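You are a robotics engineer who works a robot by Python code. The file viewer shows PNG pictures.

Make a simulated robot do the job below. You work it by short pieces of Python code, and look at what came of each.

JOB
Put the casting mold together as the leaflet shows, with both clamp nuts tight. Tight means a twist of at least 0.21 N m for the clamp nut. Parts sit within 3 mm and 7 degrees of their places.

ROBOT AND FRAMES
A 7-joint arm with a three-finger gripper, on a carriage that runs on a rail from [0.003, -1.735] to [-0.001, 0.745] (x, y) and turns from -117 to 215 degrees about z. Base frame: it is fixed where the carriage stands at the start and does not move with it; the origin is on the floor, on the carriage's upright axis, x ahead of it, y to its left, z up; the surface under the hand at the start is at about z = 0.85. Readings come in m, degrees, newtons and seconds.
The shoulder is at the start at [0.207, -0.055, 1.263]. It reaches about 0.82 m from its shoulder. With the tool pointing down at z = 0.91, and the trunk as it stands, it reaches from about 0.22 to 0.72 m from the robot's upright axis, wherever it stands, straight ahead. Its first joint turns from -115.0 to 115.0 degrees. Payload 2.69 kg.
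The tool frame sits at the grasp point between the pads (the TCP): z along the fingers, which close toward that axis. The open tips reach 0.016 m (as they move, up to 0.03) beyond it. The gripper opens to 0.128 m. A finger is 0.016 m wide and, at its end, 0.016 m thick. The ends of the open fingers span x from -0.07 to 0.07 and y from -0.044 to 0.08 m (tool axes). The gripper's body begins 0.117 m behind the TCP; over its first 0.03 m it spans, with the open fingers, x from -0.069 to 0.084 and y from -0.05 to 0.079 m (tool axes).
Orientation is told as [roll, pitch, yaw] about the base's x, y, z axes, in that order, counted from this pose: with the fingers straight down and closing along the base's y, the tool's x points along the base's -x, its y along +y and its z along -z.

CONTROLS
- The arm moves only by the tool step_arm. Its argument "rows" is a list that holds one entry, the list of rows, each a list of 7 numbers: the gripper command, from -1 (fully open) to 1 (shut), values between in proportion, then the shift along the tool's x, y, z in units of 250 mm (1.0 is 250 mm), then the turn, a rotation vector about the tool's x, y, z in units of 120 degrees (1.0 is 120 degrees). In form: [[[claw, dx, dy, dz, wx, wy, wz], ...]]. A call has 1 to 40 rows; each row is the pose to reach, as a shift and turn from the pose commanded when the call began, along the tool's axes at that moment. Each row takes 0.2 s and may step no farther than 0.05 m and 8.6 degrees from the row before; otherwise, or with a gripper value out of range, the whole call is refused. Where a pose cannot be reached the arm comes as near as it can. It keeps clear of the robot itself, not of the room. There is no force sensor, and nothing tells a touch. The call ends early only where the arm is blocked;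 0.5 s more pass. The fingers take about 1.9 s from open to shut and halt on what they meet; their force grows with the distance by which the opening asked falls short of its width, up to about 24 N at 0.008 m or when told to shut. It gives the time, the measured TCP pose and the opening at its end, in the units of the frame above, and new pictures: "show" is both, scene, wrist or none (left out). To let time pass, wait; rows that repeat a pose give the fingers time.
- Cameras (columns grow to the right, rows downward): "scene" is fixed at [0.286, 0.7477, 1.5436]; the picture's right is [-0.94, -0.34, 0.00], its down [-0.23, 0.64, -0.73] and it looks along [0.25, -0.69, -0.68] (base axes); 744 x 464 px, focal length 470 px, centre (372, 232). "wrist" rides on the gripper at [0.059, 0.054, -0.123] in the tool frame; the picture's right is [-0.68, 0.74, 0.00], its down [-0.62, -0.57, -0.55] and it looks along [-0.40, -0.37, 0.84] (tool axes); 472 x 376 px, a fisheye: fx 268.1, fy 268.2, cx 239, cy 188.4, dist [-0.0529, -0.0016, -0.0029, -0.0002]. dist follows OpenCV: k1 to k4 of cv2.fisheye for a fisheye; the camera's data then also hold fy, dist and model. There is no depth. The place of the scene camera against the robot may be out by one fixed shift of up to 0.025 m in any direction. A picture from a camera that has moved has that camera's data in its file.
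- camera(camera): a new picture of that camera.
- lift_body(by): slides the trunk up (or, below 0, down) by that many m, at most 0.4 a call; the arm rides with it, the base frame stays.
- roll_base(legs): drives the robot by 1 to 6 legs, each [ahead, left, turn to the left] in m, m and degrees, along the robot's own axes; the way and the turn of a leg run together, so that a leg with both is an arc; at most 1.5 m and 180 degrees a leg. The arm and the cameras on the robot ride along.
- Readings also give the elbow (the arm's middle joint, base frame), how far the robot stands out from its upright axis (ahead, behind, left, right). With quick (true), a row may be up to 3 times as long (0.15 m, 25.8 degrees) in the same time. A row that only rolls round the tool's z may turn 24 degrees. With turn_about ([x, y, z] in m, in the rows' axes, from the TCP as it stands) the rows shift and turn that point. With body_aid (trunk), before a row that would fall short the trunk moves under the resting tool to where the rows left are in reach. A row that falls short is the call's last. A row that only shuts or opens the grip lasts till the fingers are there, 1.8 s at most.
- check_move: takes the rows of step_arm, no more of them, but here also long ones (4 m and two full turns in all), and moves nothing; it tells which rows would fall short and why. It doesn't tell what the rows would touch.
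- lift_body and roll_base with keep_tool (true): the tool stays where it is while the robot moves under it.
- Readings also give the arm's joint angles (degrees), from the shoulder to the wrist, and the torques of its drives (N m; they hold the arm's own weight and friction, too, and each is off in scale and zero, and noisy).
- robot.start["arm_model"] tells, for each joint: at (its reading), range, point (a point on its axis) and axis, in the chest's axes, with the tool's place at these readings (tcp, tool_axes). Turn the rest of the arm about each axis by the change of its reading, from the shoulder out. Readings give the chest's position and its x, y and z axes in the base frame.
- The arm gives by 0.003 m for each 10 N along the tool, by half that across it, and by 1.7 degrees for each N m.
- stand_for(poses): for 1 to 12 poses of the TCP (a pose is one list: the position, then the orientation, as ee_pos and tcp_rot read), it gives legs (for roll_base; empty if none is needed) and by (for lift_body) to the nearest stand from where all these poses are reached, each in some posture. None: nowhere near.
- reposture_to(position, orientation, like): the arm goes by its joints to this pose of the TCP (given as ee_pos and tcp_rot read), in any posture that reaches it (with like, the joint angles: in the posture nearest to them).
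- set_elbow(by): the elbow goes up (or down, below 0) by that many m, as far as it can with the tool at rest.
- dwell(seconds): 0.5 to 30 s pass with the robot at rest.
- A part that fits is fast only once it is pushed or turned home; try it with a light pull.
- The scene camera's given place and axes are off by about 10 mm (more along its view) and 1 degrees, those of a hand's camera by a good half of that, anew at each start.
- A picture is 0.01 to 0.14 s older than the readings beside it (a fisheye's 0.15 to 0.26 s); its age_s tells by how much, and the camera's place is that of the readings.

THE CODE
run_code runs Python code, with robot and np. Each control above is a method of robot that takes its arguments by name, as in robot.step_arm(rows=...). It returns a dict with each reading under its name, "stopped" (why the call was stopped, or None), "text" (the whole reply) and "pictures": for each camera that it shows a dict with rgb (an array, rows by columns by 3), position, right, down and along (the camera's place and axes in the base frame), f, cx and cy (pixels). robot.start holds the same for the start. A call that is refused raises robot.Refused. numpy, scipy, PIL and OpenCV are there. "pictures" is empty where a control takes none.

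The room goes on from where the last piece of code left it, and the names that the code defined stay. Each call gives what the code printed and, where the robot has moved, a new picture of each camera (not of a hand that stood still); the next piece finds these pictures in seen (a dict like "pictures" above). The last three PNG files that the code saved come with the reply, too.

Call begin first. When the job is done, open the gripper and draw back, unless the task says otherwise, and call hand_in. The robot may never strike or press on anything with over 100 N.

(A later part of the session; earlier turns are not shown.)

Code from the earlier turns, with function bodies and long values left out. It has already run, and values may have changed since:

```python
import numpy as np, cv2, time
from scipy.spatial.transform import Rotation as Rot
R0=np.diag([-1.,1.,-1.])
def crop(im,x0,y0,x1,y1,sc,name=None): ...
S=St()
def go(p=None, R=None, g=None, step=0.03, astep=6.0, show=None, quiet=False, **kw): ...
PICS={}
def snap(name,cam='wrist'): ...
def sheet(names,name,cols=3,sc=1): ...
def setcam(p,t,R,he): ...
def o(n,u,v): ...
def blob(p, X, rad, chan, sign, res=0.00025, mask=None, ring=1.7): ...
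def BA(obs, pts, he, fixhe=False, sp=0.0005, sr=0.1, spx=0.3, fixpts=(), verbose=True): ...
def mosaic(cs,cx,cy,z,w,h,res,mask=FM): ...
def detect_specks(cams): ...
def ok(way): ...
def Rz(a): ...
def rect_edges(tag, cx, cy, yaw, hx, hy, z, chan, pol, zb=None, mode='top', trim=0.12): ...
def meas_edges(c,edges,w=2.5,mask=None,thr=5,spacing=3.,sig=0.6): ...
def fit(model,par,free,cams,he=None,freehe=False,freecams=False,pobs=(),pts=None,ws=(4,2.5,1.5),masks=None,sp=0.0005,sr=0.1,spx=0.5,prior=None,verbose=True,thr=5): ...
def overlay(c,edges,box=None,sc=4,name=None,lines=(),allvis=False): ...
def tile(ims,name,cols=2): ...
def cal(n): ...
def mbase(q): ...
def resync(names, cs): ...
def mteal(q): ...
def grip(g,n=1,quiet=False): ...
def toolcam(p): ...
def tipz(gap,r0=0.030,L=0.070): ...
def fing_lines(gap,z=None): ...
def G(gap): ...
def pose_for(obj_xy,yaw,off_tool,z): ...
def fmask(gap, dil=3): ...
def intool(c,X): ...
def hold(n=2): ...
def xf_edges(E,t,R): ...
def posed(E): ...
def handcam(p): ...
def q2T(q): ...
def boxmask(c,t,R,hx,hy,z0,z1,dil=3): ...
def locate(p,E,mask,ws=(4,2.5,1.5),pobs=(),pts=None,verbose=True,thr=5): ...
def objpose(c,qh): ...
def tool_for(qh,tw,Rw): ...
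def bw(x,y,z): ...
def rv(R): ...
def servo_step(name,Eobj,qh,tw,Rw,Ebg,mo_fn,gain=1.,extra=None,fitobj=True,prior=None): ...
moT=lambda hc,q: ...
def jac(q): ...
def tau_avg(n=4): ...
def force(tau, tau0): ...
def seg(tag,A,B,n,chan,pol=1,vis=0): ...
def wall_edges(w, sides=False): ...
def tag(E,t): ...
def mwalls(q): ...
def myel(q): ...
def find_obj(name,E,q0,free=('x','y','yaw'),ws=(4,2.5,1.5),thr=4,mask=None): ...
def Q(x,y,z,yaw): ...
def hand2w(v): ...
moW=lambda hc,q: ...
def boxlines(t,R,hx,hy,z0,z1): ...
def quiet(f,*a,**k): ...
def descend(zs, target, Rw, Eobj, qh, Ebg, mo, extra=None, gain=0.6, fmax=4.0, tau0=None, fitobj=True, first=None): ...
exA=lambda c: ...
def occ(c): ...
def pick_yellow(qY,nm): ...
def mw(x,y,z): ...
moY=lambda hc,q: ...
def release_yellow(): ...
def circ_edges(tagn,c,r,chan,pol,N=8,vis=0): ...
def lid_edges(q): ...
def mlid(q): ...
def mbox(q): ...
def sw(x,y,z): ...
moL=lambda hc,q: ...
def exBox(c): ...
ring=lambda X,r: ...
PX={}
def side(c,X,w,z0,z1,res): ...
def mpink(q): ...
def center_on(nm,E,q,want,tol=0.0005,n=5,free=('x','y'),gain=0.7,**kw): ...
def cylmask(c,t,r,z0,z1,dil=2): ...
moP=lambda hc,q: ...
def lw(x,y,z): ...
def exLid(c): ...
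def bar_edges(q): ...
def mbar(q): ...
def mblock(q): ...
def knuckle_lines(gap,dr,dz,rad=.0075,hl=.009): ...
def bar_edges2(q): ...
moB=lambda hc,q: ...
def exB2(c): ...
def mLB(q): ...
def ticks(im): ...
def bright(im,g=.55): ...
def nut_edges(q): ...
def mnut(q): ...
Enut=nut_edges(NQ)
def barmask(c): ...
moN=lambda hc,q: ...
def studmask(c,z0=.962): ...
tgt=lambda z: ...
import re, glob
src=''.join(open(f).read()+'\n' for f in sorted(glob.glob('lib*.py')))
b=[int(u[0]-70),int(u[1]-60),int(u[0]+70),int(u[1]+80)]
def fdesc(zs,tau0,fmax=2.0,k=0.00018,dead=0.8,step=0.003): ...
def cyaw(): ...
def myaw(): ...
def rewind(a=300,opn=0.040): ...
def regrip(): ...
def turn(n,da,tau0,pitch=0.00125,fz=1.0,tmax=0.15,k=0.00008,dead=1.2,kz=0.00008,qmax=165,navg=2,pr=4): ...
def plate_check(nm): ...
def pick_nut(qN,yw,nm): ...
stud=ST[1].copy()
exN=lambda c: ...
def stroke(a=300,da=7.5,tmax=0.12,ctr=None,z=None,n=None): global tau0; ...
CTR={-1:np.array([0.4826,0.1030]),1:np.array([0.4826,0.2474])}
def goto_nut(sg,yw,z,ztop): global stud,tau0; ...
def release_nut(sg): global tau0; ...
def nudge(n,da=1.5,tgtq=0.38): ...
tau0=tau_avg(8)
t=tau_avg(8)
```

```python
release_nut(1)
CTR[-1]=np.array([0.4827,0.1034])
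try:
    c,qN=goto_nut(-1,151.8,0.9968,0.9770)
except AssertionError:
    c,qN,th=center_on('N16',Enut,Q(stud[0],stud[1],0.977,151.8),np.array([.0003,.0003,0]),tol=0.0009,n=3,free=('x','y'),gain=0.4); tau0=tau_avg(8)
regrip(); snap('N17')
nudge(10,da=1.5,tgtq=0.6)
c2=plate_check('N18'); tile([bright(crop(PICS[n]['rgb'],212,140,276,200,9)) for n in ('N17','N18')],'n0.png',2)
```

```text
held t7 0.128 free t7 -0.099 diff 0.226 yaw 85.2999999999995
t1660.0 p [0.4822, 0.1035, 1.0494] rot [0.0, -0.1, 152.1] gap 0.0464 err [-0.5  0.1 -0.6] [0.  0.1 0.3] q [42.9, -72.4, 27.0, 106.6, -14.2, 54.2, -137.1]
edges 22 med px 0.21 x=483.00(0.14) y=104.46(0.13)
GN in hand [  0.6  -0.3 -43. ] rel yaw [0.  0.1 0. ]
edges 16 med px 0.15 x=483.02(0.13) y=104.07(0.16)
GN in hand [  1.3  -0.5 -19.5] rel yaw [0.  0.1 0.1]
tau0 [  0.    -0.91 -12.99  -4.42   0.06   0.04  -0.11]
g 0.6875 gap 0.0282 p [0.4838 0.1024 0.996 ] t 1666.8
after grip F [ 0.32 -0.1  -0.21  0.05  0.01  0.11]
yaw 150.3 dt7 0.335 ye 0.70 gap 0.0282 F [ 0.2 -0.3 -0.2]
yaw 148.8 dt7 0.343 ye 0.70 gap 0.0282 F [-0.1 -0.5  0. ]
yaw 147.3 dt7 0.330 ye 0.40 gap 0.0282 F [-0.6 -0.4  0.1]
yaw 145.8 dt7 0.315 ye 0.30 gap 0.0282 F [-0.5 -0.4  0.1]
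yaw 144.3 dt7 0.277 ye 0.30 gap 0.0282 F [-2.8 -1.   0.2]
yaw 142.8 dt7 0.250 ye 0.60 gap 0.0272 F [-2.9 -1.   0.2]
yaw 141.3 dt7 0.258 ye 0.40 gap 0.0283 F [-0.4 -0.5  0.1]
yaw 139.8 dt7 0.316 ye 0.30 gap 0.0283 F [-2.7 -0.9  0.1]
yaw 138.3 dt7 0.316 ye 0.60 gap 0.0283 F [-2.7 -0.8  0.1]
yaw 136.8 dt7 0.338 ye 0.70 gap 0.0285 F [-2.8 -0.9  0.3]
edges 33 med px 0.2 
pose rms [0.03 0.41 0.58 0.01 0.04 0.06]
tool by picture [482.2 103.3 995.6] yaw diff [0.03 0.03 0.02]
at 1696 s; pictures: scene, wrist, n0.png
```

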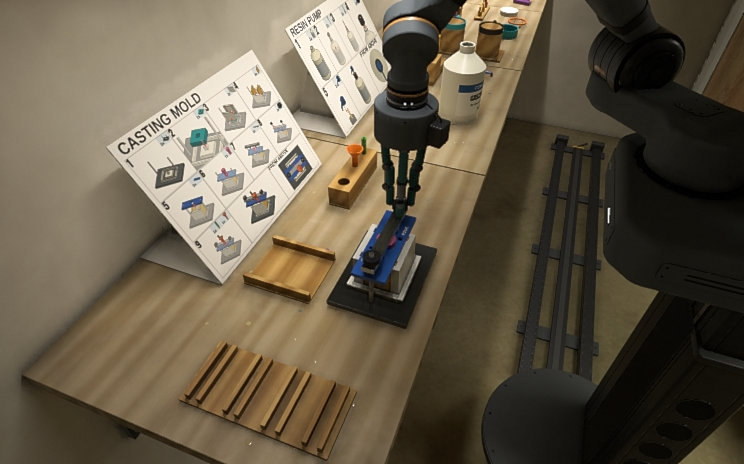

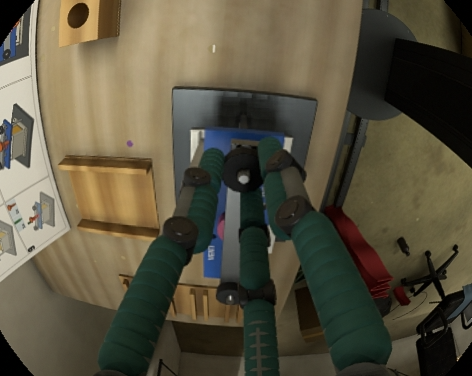

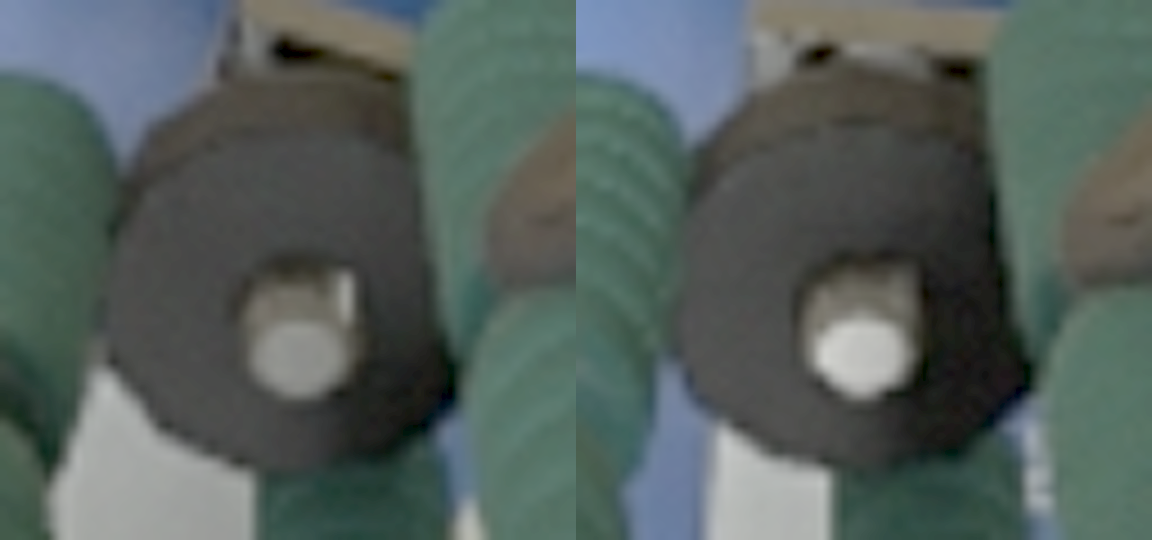

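```python
release_nut(-1)
p1=S.cp.copy(); p1[2]=1.07; go(p1,step=0.012)
print([k for k in PICS if not k.startswith('X')])
print(PX)
```

```text
held t7 0.189 free t7 -0.111 diff 0.300 yaw 136.800000000001
t1704.2 p [0.483, 0.103, 1.0702] rot [-0.1, -0.2, 136.8] gap 0.0457 err [ 0.3 -0.4  0.2] [ 0.2  0.1 -0. ] q [40.9, -70.1, 23.8, 106.4, -15.2, 58.1, -123.4]
['L1', 'L2', 'L3', 'L4', 'L5', 'B1', 'C0', 'C1', 'C2', 'C3', 'C4', 'C5', 'C6', 'C7', 'C8', 'C9', 'C10', 'C11', 'C12', 'D0', 'D1', 'D2', 'D3', 'D4', 'D5', 'E0', 'E1', 'E2', 'E3', 'E4', 'E5', 'G-1.0', 'GS-1.0', 'G-0.6', 'GS-0.6', 'G-0.2', 'GS-0.2', 'G0.0', 'GS0.0', 'G0.2', 'GS0.2', 'G0.4', 'GS0.4', 'G0.6', 'GS0.6', 'G0.8', 'GS0.8', 'G1.0', 'GS1.0', 'T1', 'T2', 'S1', 'T3', 'T4', 'T5', 'T6', 'T7', 'T8', 'T9', 'T10', 'T11', 'T12', 'T13', 'T14', 'T15', 'T16', 'W1', 'W2', 'W3', 'W4', 'W5', 'W6', 'W7', 'W8', 'W9', 'W10', 'F0', 'F1', 'F2', 'F3', 'F4', 'Y1', 'Y2a0', 'Y2a1', 'Y2b', 'Y3', 'Y4', 'Y5a0', 'Y5b', 'Y6', 'Y7', 'H0', 'H1', 'H2', 'H3', 'H4', 'H5', 'Li1', 'Li2', 'Li3', 'Li4', 'J0', 'J1', 'J2', 'J3', 'J4', 'J5', 'J6', 'J7', 'P1', 'P2', 'P3', 'P4', 'K0', 'K1', 'K2', 'Ba1', 'Ba2', 'Ba3', 'Ba4', 'sc', 'M0', 'M1', 'M2', 'M3', 'M4', 'M5', 'M6', 'N0', 'N1', 'N2', 'N3', 'N4a', 'N4b', 'N4c', 'N4', 'N5', 'N6', 'N7', 'N8', 'N9', 'N10', 'N11', 'M1a', 'M1b', 'M1c', 'GN', 'N12', 'M7', 'M8', 'N13', 'N14', 'N15', 'M10', 'M11', 'M12', 'M13', 'N17', 'N18']
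{'pink': array([ 0.57216524, -0.20294482,  0.89850559]), 'n1': array([ 0.51339702, -0.17490949,  0.86168495]), 'n2': array([ 0.43962787, -0.08034376,  0.86305262]), 'b1': array([ 0.59898804, -0.12359739,  0.8690688 ]), 'b2': array([0.57531279, 0.0184625 , 0.8708245 ]), 'fun': array([ 0.64831539, -0.07861584,  0.94439249]), 'vent': array([ 0.64895861, -0.13323738,  0.94062725])}
at 1704 s; pictures: scene, wrist
```

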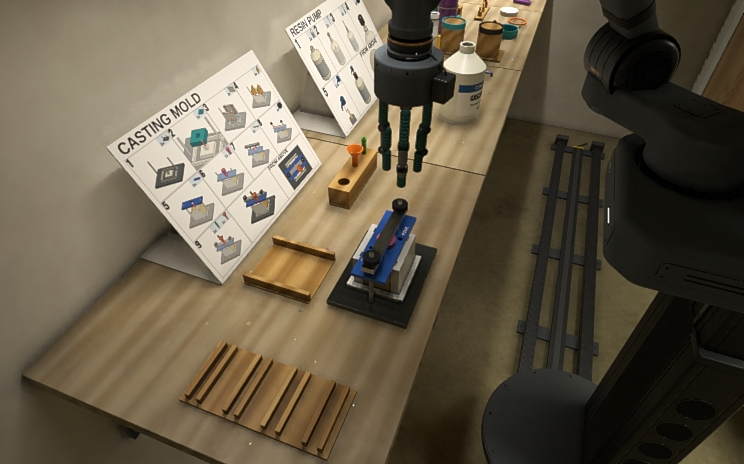

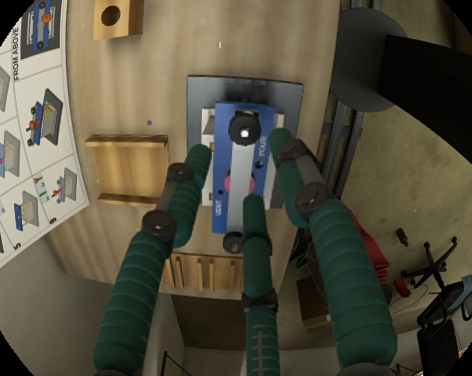

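```python
sheet(['L1','L2','L3','L4','L5','B1'],'n0.png',3)
print(sorted(glob.glob('*.png'))[:200])
```

```text
['C3.png', 'C4.png', 'C9.png', 'L2.png', 'L3.png', 'L4.png', 'L5.png', 'a.png', 'b.png', 'n0.png']
at 1704 s; pictures: n0.png
```

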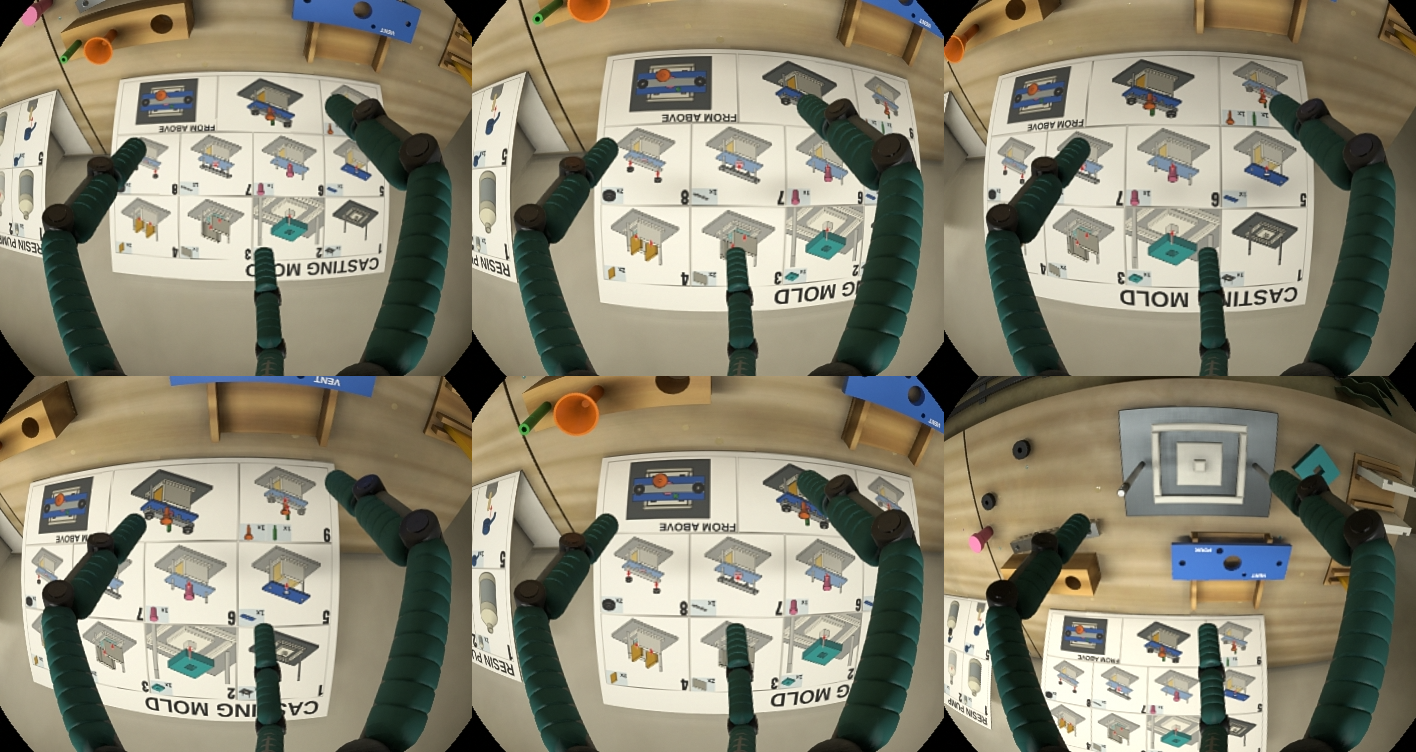

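```python
a=crop(PICS['L4']['rgb'],105,80,340,170,6)[::-1,::-1]
a2=crop(PICS['L5']['rgb'],135,75,275,160,6)[::-1,::-1]
tile([a,a2],'n0.png',1)
```

```text
at 1704 s; pictures: n0.png
```

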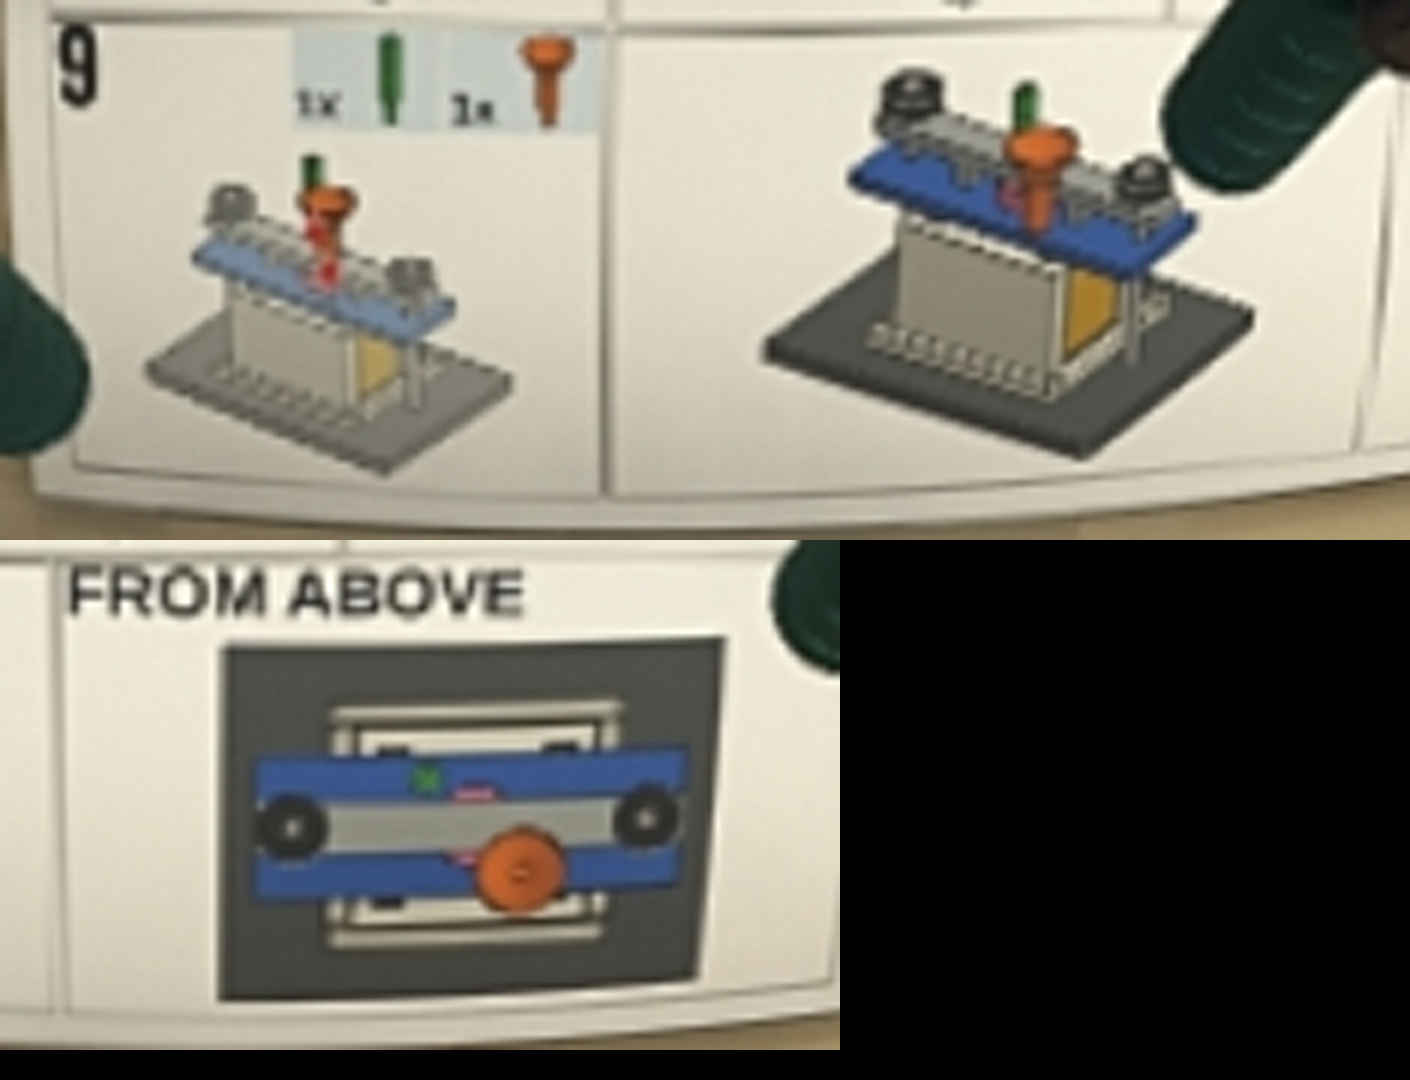

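```python
V=PX['vent']; FN=PX['fun']
print(ok([([0.60,-0.10,1.07],Rz(-45)@S.cR)]))
go([0.58,-0.06,1.07],Rz(-90)@S.cR,step=0.025,quiet=True)
go([V[0],V[1],1.04],Rz(-46.8)@S.cR,step=0.025)
go([V[0],V[1],0.995],step=0.012); hold(3); snap('V0')
go(None,-45,astep=8,quiet=True); hold(3); snap('V1')
go(None,-90,astep=8); hold(3); snap('V2')
tile([crop(PICS[n]['rgb'],130,70,350,220,3) for n in ('V0','V1','V2')],'n0.png',2)
```

```text
True
t1710.2 p [0.6505, -0.1327, 1.0386] rot [0.2, -0.4, -0.1] gap 0.0457 err [ 1.5  0.5 -1.4] [ 0.2 -0.4 -0.1] q [37.8, -28.9, 50.5, 64.0, -21.4, 77.0, -30.7]
t1712.1 p [0.6495, -0.1341, 0.995] rot [0.3, -0.4, -0.1] gap 0.0457 err [ 0.5 -0.9  0. ] [ 0.3 -0.4 -0.1] q [39.0, -30.5, 54.6, 66.9, -18.5, 68.5, -27.5]
t1716.6 p [0.6506, -0.1333, 0.9945] rot [0.1, 0.3, -90.5] gap 0.0457 err [ 1.6 -0.1 -0.5] [ 0.3 -0.1 -0.5] q [36.6, -27.3, 54.0, 67.8, -18.5, 68.3, 62.1]
at 1717 s; pictures: scene, wrist, n0.png
```

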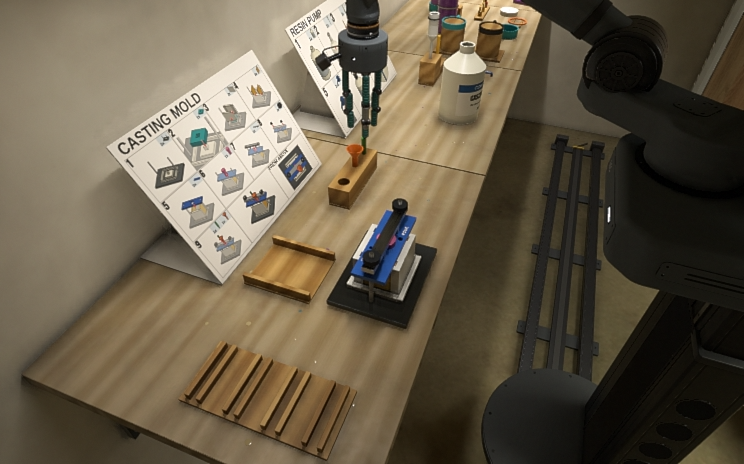

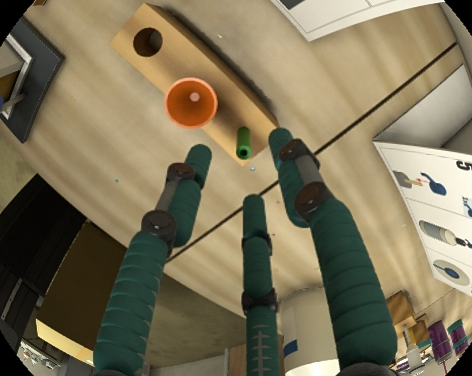

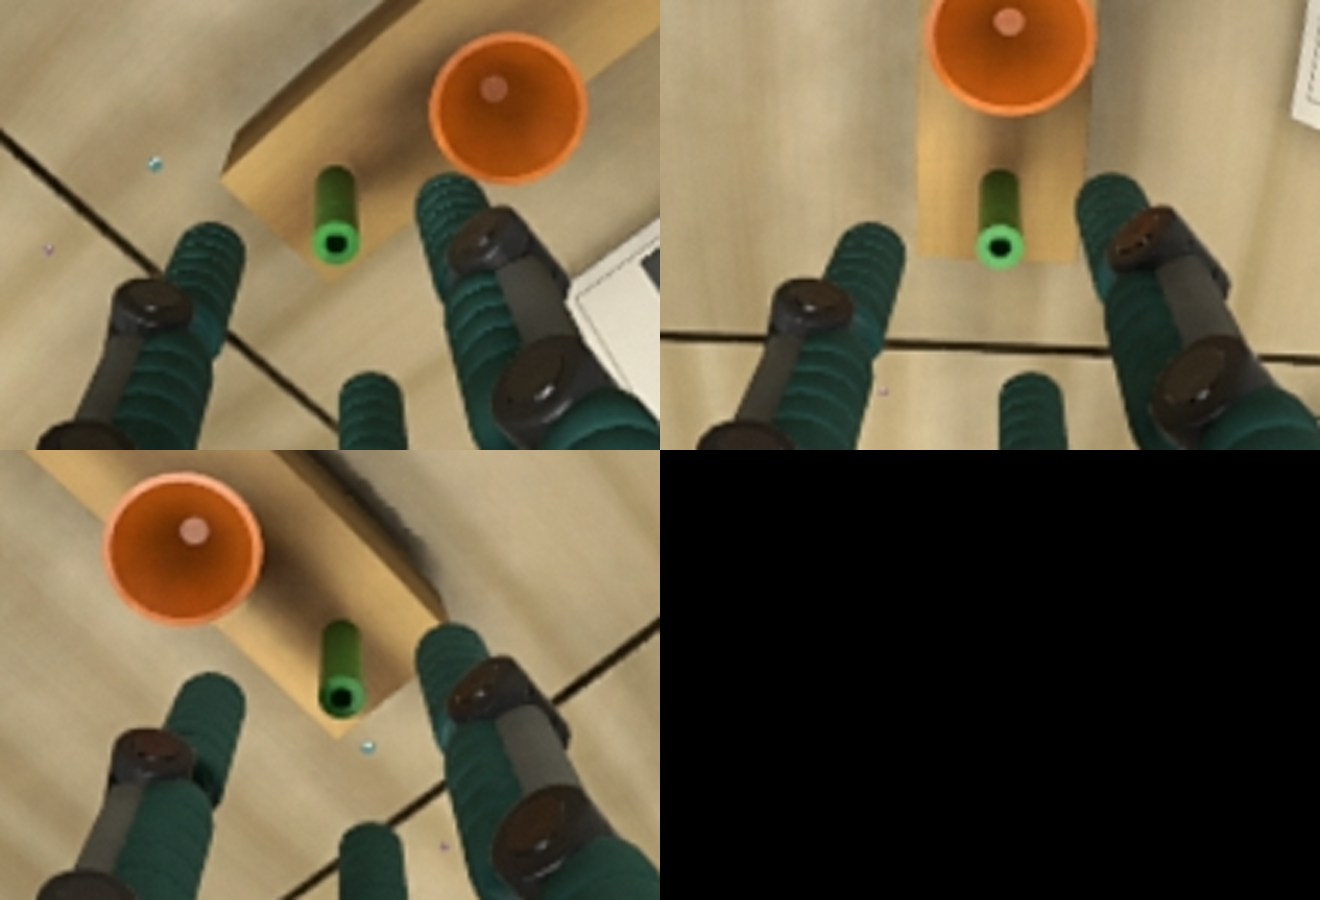

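```python
m=re.findall(r'(^def meas_edges\(.*?)(?=^\S)',src+'\nX',flags=re.S|re.M); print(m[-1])
def cyl_sil(tag,c,base,axis,r,z0,z1,chan,pol,n=3):
    # the two outline edges of a cylinder as seen from camera c
    base=np.array(base,float); axis=np.array(axis,float); d=c['position']-base; d-=axis*(d@axis); D=np.linalg.norm(d); d/=D; s=np.cross(axis,d); E=[]
    ca=r/D; sa=np.sqrt(1-ca*ca); zz=np.linspace(z0,z1,n+1)
    for sg in (1,-1):
        nn=d*ca+s*sg*sa
        for k in range(n): E.append(seg((tag,sg,k),base+nn*r+axis*zz[k],base+nn*r+axis*zz[k+1],nn,chan,pol,0))
    return E
cv={n:cal(n) for n in ('V0','V1','V2')}
GR=(-1,1.2,-.2); OR=(1,-.4,-.6)
def mV(q):
    return circ_edges('vo',[q['vx'],q['vy'],q['vz']],q['vr'],GR,1,8,-1)+circ_edges('vi',[q['vx'],q['vy'],q['vz']],q['vi'],(0,1,0),-1,6,0)+circ_edges('fo',[q['fx'],q['fy'],q['fz']],q['fr'],OR,1,16,0)+circ_edges('vb',[q['bx'],q['by'],.899],q['vr'],GR,1,8,1)
qv=dict(vx=V[0],vy=V[1],vz=V[2],vr=.0055,vi=.0025,fx=FN[0],fy=FN[1],fz=FN[2],fr=.018,bx=V[0],by=V[1])
qv,_,cs,_=fit(mV,qv,list(qv),cv,masks=fmask(S.gap),ws=(3,2,1.5))
tile([overlay(cv[n],mV(qv),[160,70,330,170],4) for n in cv],'n0.png',2)
```

```text
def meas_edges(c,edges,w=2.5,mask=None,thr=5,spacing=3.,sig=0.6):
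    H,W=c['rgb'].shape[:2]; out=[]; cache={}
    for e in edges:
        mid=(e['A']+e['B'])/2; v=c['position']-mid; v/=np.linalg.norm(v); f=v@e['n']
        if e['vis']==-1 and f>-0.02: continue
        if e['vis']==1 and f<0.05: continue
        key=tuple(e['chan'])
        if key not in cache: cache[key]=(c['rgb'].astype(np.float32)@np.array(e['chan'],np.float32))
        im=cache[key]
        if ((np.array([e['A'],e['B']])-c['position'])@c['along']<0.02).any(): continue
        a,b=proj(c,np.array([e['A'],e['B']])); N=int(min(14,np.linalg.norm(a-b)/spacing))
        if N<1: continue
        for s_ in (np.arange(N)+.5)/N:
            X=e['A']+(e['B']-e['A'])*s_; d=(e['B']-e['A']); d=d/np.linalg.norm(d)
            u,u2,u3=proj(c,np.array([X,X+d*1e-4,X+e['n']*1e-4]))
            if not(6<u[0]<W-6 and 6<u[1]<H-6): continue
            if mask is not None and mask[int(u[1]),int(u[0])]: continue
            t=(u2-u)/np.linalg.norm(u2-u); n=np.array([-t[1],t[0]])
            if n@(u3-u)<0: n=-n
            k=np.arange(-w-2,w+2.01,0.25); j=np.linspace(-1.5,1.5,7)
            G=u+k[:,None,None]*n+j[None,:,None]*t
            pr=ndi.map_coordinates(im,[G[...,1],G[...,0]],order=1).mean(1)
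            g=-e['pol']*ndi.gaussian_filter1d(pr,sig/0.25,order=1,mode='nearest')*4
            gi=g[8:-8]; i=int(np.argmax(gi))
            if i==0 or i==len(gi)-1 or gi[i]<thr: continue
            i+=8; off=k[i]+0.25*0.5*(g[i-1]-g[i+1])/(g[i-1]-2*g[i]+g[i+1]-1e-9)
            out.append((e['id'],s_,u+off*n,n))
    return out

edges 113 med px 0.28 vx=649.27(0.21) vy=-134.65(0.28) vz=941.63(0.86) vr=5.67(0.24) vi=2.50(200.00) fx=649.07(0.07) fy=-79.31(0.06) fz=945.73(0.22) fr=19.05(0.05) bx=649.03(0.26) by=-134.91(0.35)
at 1717 s; pictures: n0.png
```

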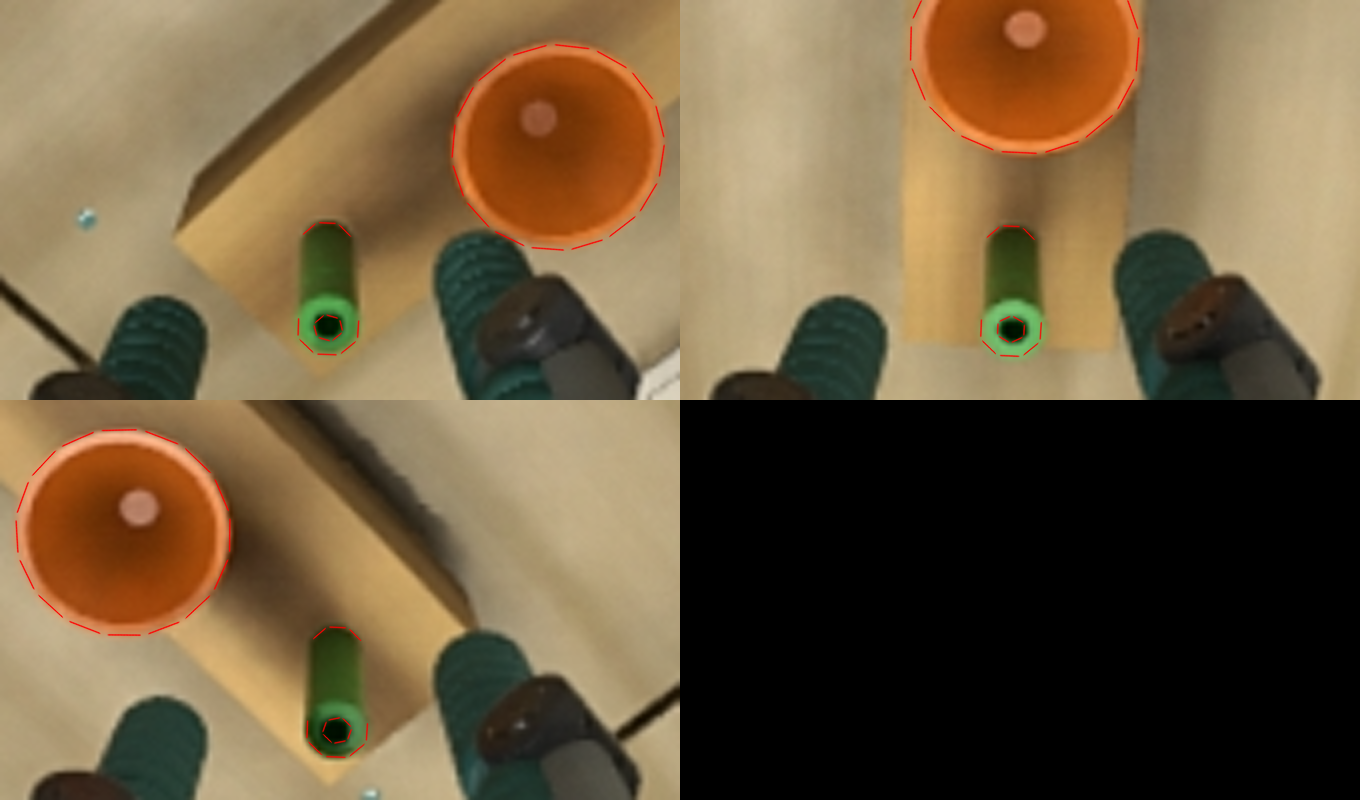

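```python
VT=np.array([0.6492,-0.1346,0.9412])
def vent_in_hand(nm,ztop=None,zh=None):
    p=snap(nm); c=cal(nm); hc=handcam(p); Wd=c['TR']@R0.T
    if zh is None: zh=ztop-c['T'][2]
    X0=Wd.T@(VT-c['T']) if ztop is not None else np.array([0,0,zh]); X0[2]=zh
    r=blob(hc,X0,0.0026,(0,1,0),-1,res=0.00015,ring=1.9)
    print(nm,'guess',(X0*1e3).round(1),'found',None if r is None else ((r[0]*1e3).round(2),round(r[1]*1e3,2)))
    return r[0],hc
grip(G(0.026))
go([VT[0],VT[1],0.978],step=0.008); hold(3)
th,hc=vent_in_hand('V3',ztop=VT[2])
assert np.abs(th[:2]).max()<0.003
p1=S.cp+hand2w(th*[.6,.6,0]); p1[2]=0.9535; go(p1,step=0.005); hold(3)
th,hc=vent_in_hand('V4',ztop=VT[2])
tile([crop(PICS[n]['rgb'],205,110,285,200,8) for n in ('V3','V4')],'n0.png',2)
```

```text
g 0.59375 gap 0.0255 p [ 0.6507 -0.1331  0.9946] t 1718.0
t1719.1 p [0.6477, -0.1339, 0.9772] rot [0.1, 0.1, -90.3] gap 0.0255 err [-1.5  0.7 -0.8] [ 0.1 -0.1 -0.3] q [36.9, -27.5, 55.7, 68.4, -17.5, 65.4, 62.8]
V3 guess [  0.2   0.9 -35.8] found (array([ -0.2 ,  -1.86, -35.77]), np.float64(3.35))
t1721.1 p [0.6474, -0.1353, 0.953] rot [0.2, 0.2, -90.1] gap 0.0255 err [-0.7 -0.8 -0.5] [ 0.2 -0.2 -0.1] q [37.2, -27.9, 58.3, 69.3, -16.3, 61.2, 64.2]
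V4 guess [ -0.6   1.8 -12. ] found (array([  0.22,  -0.69, -12.03]), np.float64(3.18))
at 1722 s; pictures: scene, wrist, n0.png
```

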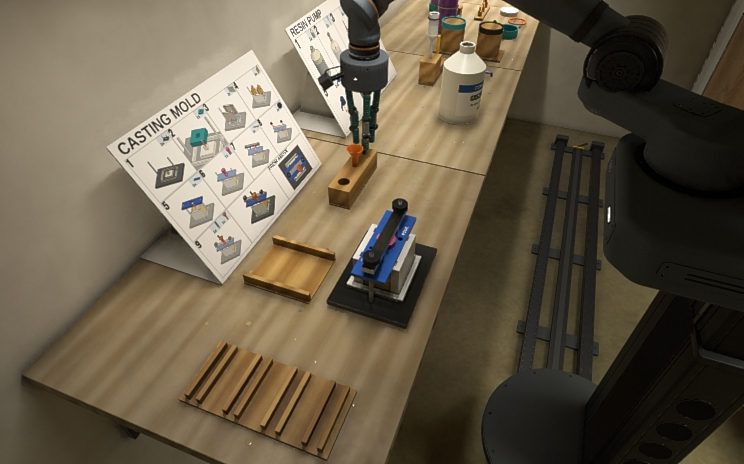

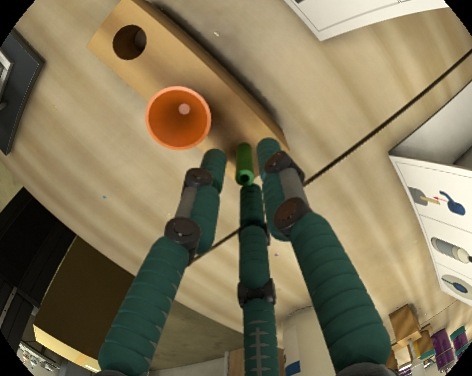

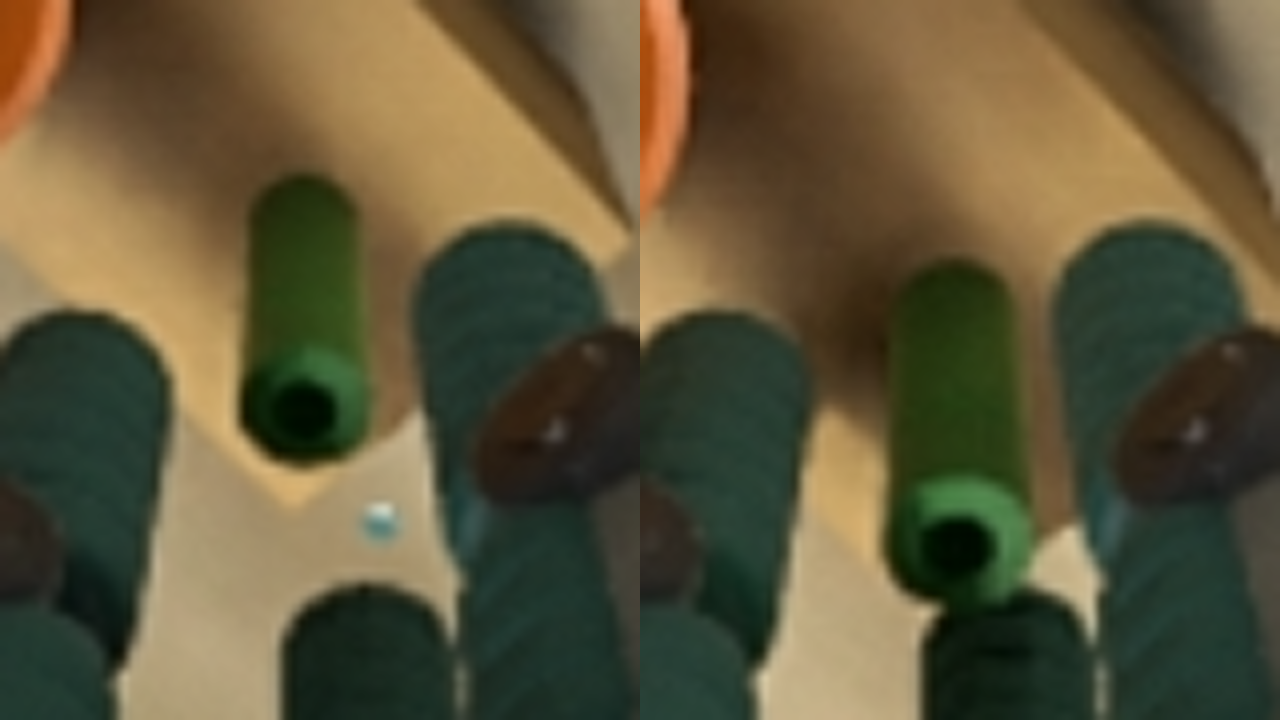

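```python
RV=0.0058; LV=0.0422
def mVent(c):
    def m(q):
        R=Rot.from_euler('xyz',[q['angx'],q['angy'],0],degrees=True).as_matrix(); t=np.array([q['x'],q['y'],q['z']])
        E=xf_edges(circ_edges('vo',[0,0,0],q['r'],GR,1,8,-1)+circ_edges('vb',[0,0,-q['L']],q['r'],GR,1,8,1)+circ_edges('vi',[0,0,0],q['ri'],(0,1,0),-1,4,0),t,R)
        return E+cyl_sil('s',c,t,R[:,2],q['r'],-q['L'],0,GR,1,4)
    return m
for n in ('V2','V3','V4'):
    c=cal(n); hc=handcam(PICS[n]); Wd=c['TR']@R0.T; X0=Wd.T@(VT-c['T'])
    q=dict(Q(X0[0],X0[1],X0[2],0),r=RV,L=LV,ri=.0026)
    q,_,_,_=fit(mVent(hc),q,['x','y','r','ri'],{'a':hc},masks=fmask(PICS[n]['gap'],1),ws=(3,2,1.5),thr=3)
    print(n,(X0*1e3).round(1),((c['T']+Wd@[q['x'],q['y'],q['z']])*1e3).round(1))
overlay(hc,mVent(hc)(q),[215,130,275,195],12,'n0.png')
```

```text
edges 19 med px 0.08 x=1.44(0.16) y=-1.49(0.15) r=5.58(0.11) ri=2.62(0.21)
V2 [  1.2  -1.2 -53.1] [ 648.9 -134.8  941.2]
edges 23 med px 0.13 x=-0.34(0.14) y=-0.59(0.14) r=5.52(0.09) ri=2.65(0.19)
V3 [  0.2   0.9 -35.8] [ 647.7 -134.   941.2]
edges 24 med px 0.14 x=0.01(0.18) y=0.35(0.15) r=5.74(0.09) ri=2.69(0.21)
V4 [ -0.6   1.8 -12. ] [ 647.8 -135.2  941.2]
at 1722 s; pictures: n0.png
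```

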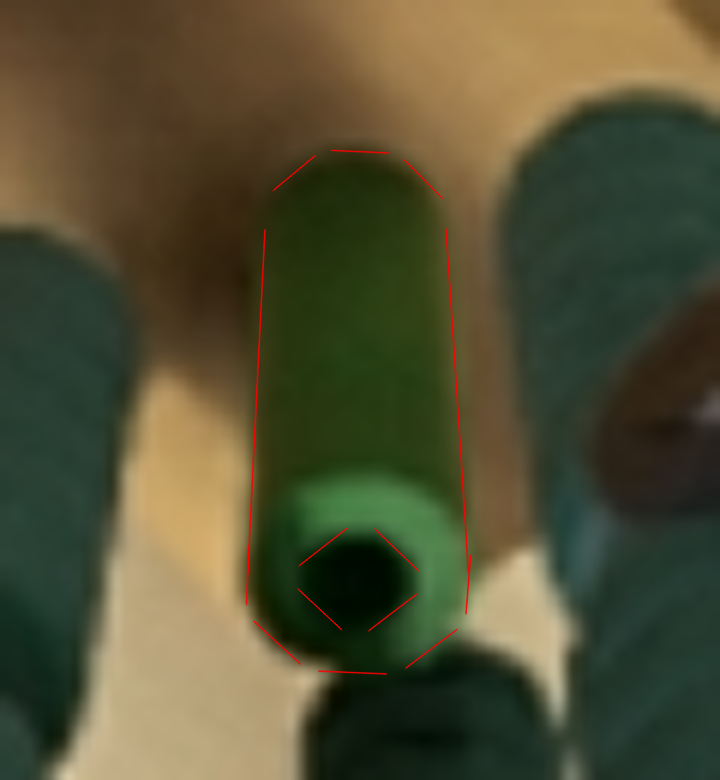

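```python
tau0=tau_avg(3)
for gp in (0.019,0.015,0.011,0.003): grip(G(gp))
print(force(tau_avg(3),tau0).round(2)); snap('V5')
for dz in (0.002,0.003,0.005,0.005,0.005,0.01):
    p1=S.cp.copy(); p1[2]+=dz; go(p1,step=0.003,quiet=True); F=force(tau_avg(2),tau0); print(S.p,F[:3].round(1),S.gap)
    if np.abs(F[:3]).max()>5: break
snap('V6')
tile([crop(PICS[n]['rgb'],205,110,285,200,8) for n in ('V5','V6')],'n0.png',2)
```

```text
g 0.703125 gap 0.0182 p [ 0.6472 -0.1354  0.9531] t 1723.3
g 0.765625 gap 0.0145 p [ 0.6472 -0.1354  0.9531] t 1724.0
g 0.828125 gap 0.0121 p [ 0.6472 -0.1353  0.9531] t 1724.9
g 0.953125 gap 0.0121 p [ 0.6472 -0.1353  0.9531] t 1725.7
[ 0.1  -0.03  0.06 -0.02  0.01 -0.03]
[ 0.6477 -0.1338  0.9553] [ 0.1 -0.   0.2] 0.0117
[ 0.6484 -0.1352  0.9578] [-0.5 -0.2  0.7] 0.0117
[ 0.648  -0.1357  0.9627] [ 0.1  0.  -0.2] 0.0117
[ 0.6484 -0.1358  0.9679] [-0.2 -0.1  0.2] 0.0117
[ 0.6487 -0.1346  0.9722] [-0.1 -0.   0.4] 0.0117
[ 0.648  -0.1356  0.9837] [-0.3 -0.1 -0.2] 0.0117
at 1735 s; pictures: scene, wrist, n0.png
```

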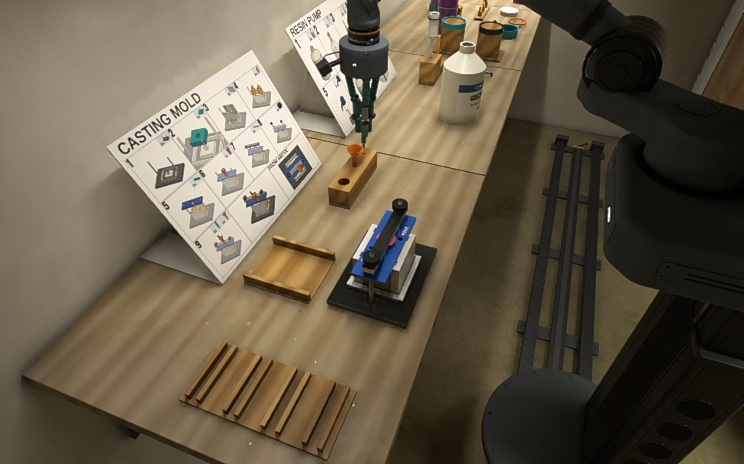

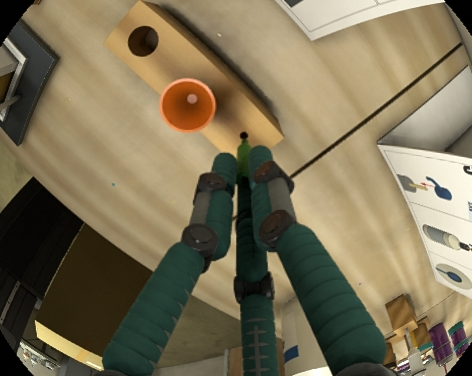

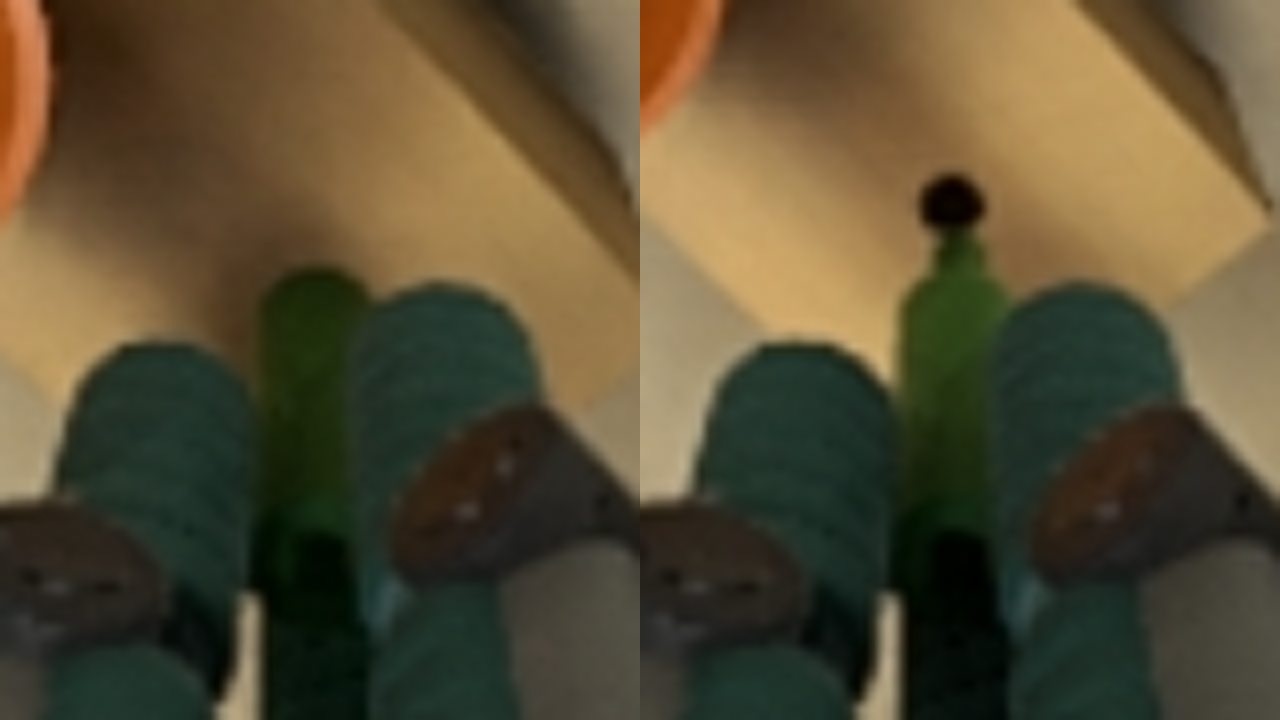

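```python
p1=S.cp.copy(); p1[2]=1.02; go(p1,step=0.01); hold(2); snap('V7')
p1[2]=1.06; go(p1,step=0.015); hold(2); snap('V8')
def mVent2(c):
    def m(q):
        R=Rot.from_euler('xyz',[q['angx'],q['angy'],0],degrees=True).as_matrix(); t=np.array([q['x'],q['y'],q['z']])
        E=xf_edges(circ_edges('vb',[0,0,-q['L']],q['r'],GR,1,8,1)[:0]+circ_edges('tip',[0,0,-q['L']-q['Ls']],q['rs'],GR,1,4,0)[:0],t,R)
        d=c['position']-t; d[2]=0; d/=np.linalg.norm(d); s=np.cross([0,0,1.],d)
        tp=np.array([0,0,-q['L']-q['Ls']])+d*q['rs']
        E+=xf_edges([seg('tip',tp-s*.0012,tp+s*.0012,d,GR,1,0)],t,R)
        return E+cyl_sil('s',c,t,R[:,2],q['r'],-q['L'],-q['L']+.018,GR,1,2)+cyl_sil('st',c,t,R[:,2],q['rs'],-q['L']-q['Ls'],-q['L']-.008,GR,1,1)
    return m
hc=handcam(PICS['V8'])
qV=dict(Q(0.0002,0.0003,-0.012,0),r=.0058,L=LV,rs=.0026,Ls=.016)
tile([overlay(hc,mVent2(hc)(qV),[230,130,260,170],20),crop(hc['rgb'],230,130,260,170,20),crop(PICS['V7']['rgb'],230,130,260,170,20)],'n0.png',3)
```

```text
t1736.0 p [0.6497, -0.1341, 1.0191] rot [0.1, 0.2, -90.3] gap 0.0117 err [ 1.6  0.4 -0.9] [ 0.2 -0.1 -0.3] q [35.2, -25.4, 51.1, 67.4, -19.9, 72.3, 60.1]
t1737.5 p [0.6489, -0.1335, 1.0594] rot [0.1, 0.2, -90.2] gap 0.0117 err [ 0.8  1.  -0.6] [ 0.2 -0.1 -0.2] q [33.5, -23.2, 47.7, 64.3, -22.7, 80.4, 56.8]
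at 1738 s; pictures: scene, wrist, n0.png
```

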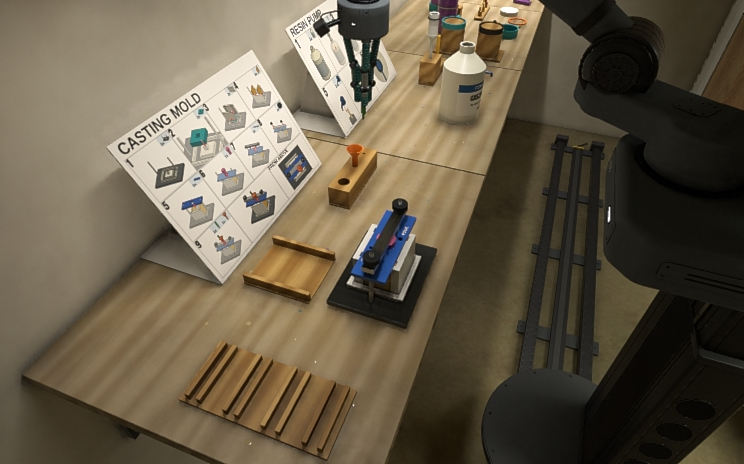

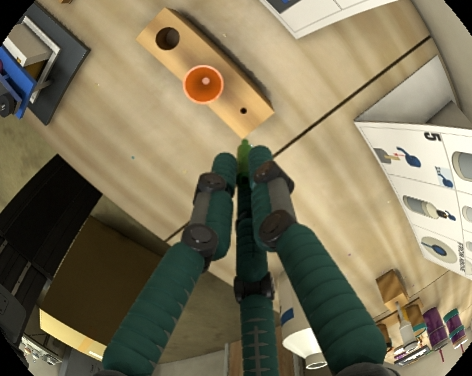

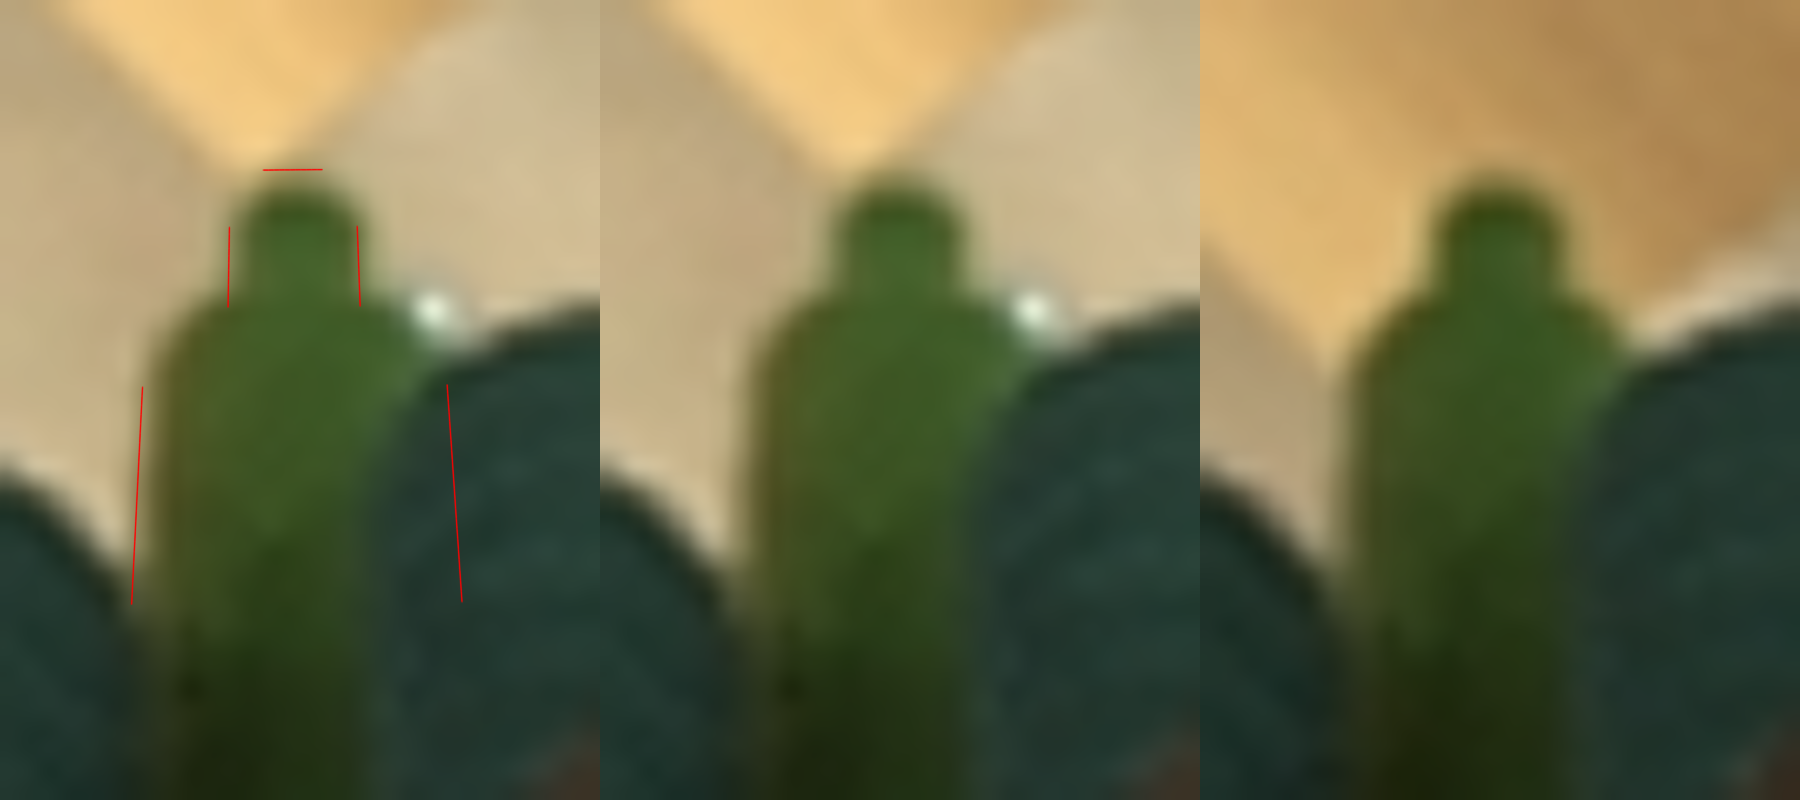

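```python
DK=(-.7,-.1,-.2)
def mVent3(c):
    def m(q):
        t=np.array([q['x'],q['y'],q['z']]); R=np.eye(3)
        d=c['position']-t; d[2]=0; d/=np.linalg.norm(d); s=np.cross([0,0,1.],d); E=[]
        for an in (-50,45,65):
            n=Rz(an)@d; tt=np.cross([0,0,1.],n); P=np.array([0,0,-q['L']])+n*q['r']
            E.append(seg(('a',an),t+P-tt*.0013,t+P+tt*.0013,n,DK,1,0))
        tp=t+np.array([0,0,-q['L']-q['Ls']])+d*q['rs']
        E.append(seg('tip',tp-s*.0013,tp+s*.0013,d,DK,1,0))
        return E+cyl_sil('s',c,t,R[:,2],q['r'],-q['L'],-q['L']+.016,DK,1,2)+cyl_sil('st',c,t,R[:,2],q['rs'],-q['L']-.0165,-q['L']-.008,DK,1,1)
    return m
for n in ('V7','V8'):
    hc=handcam(PICS[n]); qV=dict(Q(0.0004,0.0003,-0.012,0),r=.0056,L=LV,rs=.0026,Ls=.015)
    qV,_,_,_=fit(mVent3(hc),qV,['x','y','r','rs','Ls'],{'a':hc},ws=(1.5,1),thr=12)
overlay(hc,mVent3(hc)(qV),[230,130,260,170],20,'n0.png')
HV=lw(.0205,.020,0); HP=lw(-.0205,-.020,0); print(HV,HP)
p1=S.cp.copy(); p1[2]=1.085; go(p1,step=0.015,quiet=True)
go([HV[0],HV[1],1.085],step=0.03)
go([HV[0],HV[1],1.035],step=0.012); hold(3)
```

```text
edges 8 med px 0.04 x=0.57(0.61) y=0.11(0.42) r=5.55(0.38) rs=2.84(0.28) Ls=14.38(2.03)
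edges 8 med px 0.05 x=0.65(0.61) y=0.10(0.42) r=5.63(0.38) rs=2.81(0.29) Ls=15.16(2.04)
[0.50230466 0.19612076 0.        ] [0.46148495 0.15593678 0.        ]
t1741.8 p [0.5002, 0.1979, 1.086] rot [0.1, -0.1, -90.1] gap 0.0116 err [-2.1  1.8  1. ] [-0.1 -0.1 -0.1] q [20.2, -56.6, 25.2, 99.9, -17.5, 64.2, 109.1]
t1743.3 p [0.5028, 0.1962, 1.0345] rot [0.1, 0.2, -90.2] gap 0.0116 err [ 0.5  0.1 -0.5] [ 0.2 -0.1 -0.2] q [21.9, -58.3, 31.0, 103.9, -13.7, 52.4, 112.6]
at 1744 s; pictures: scene, wrist, n0.png
```

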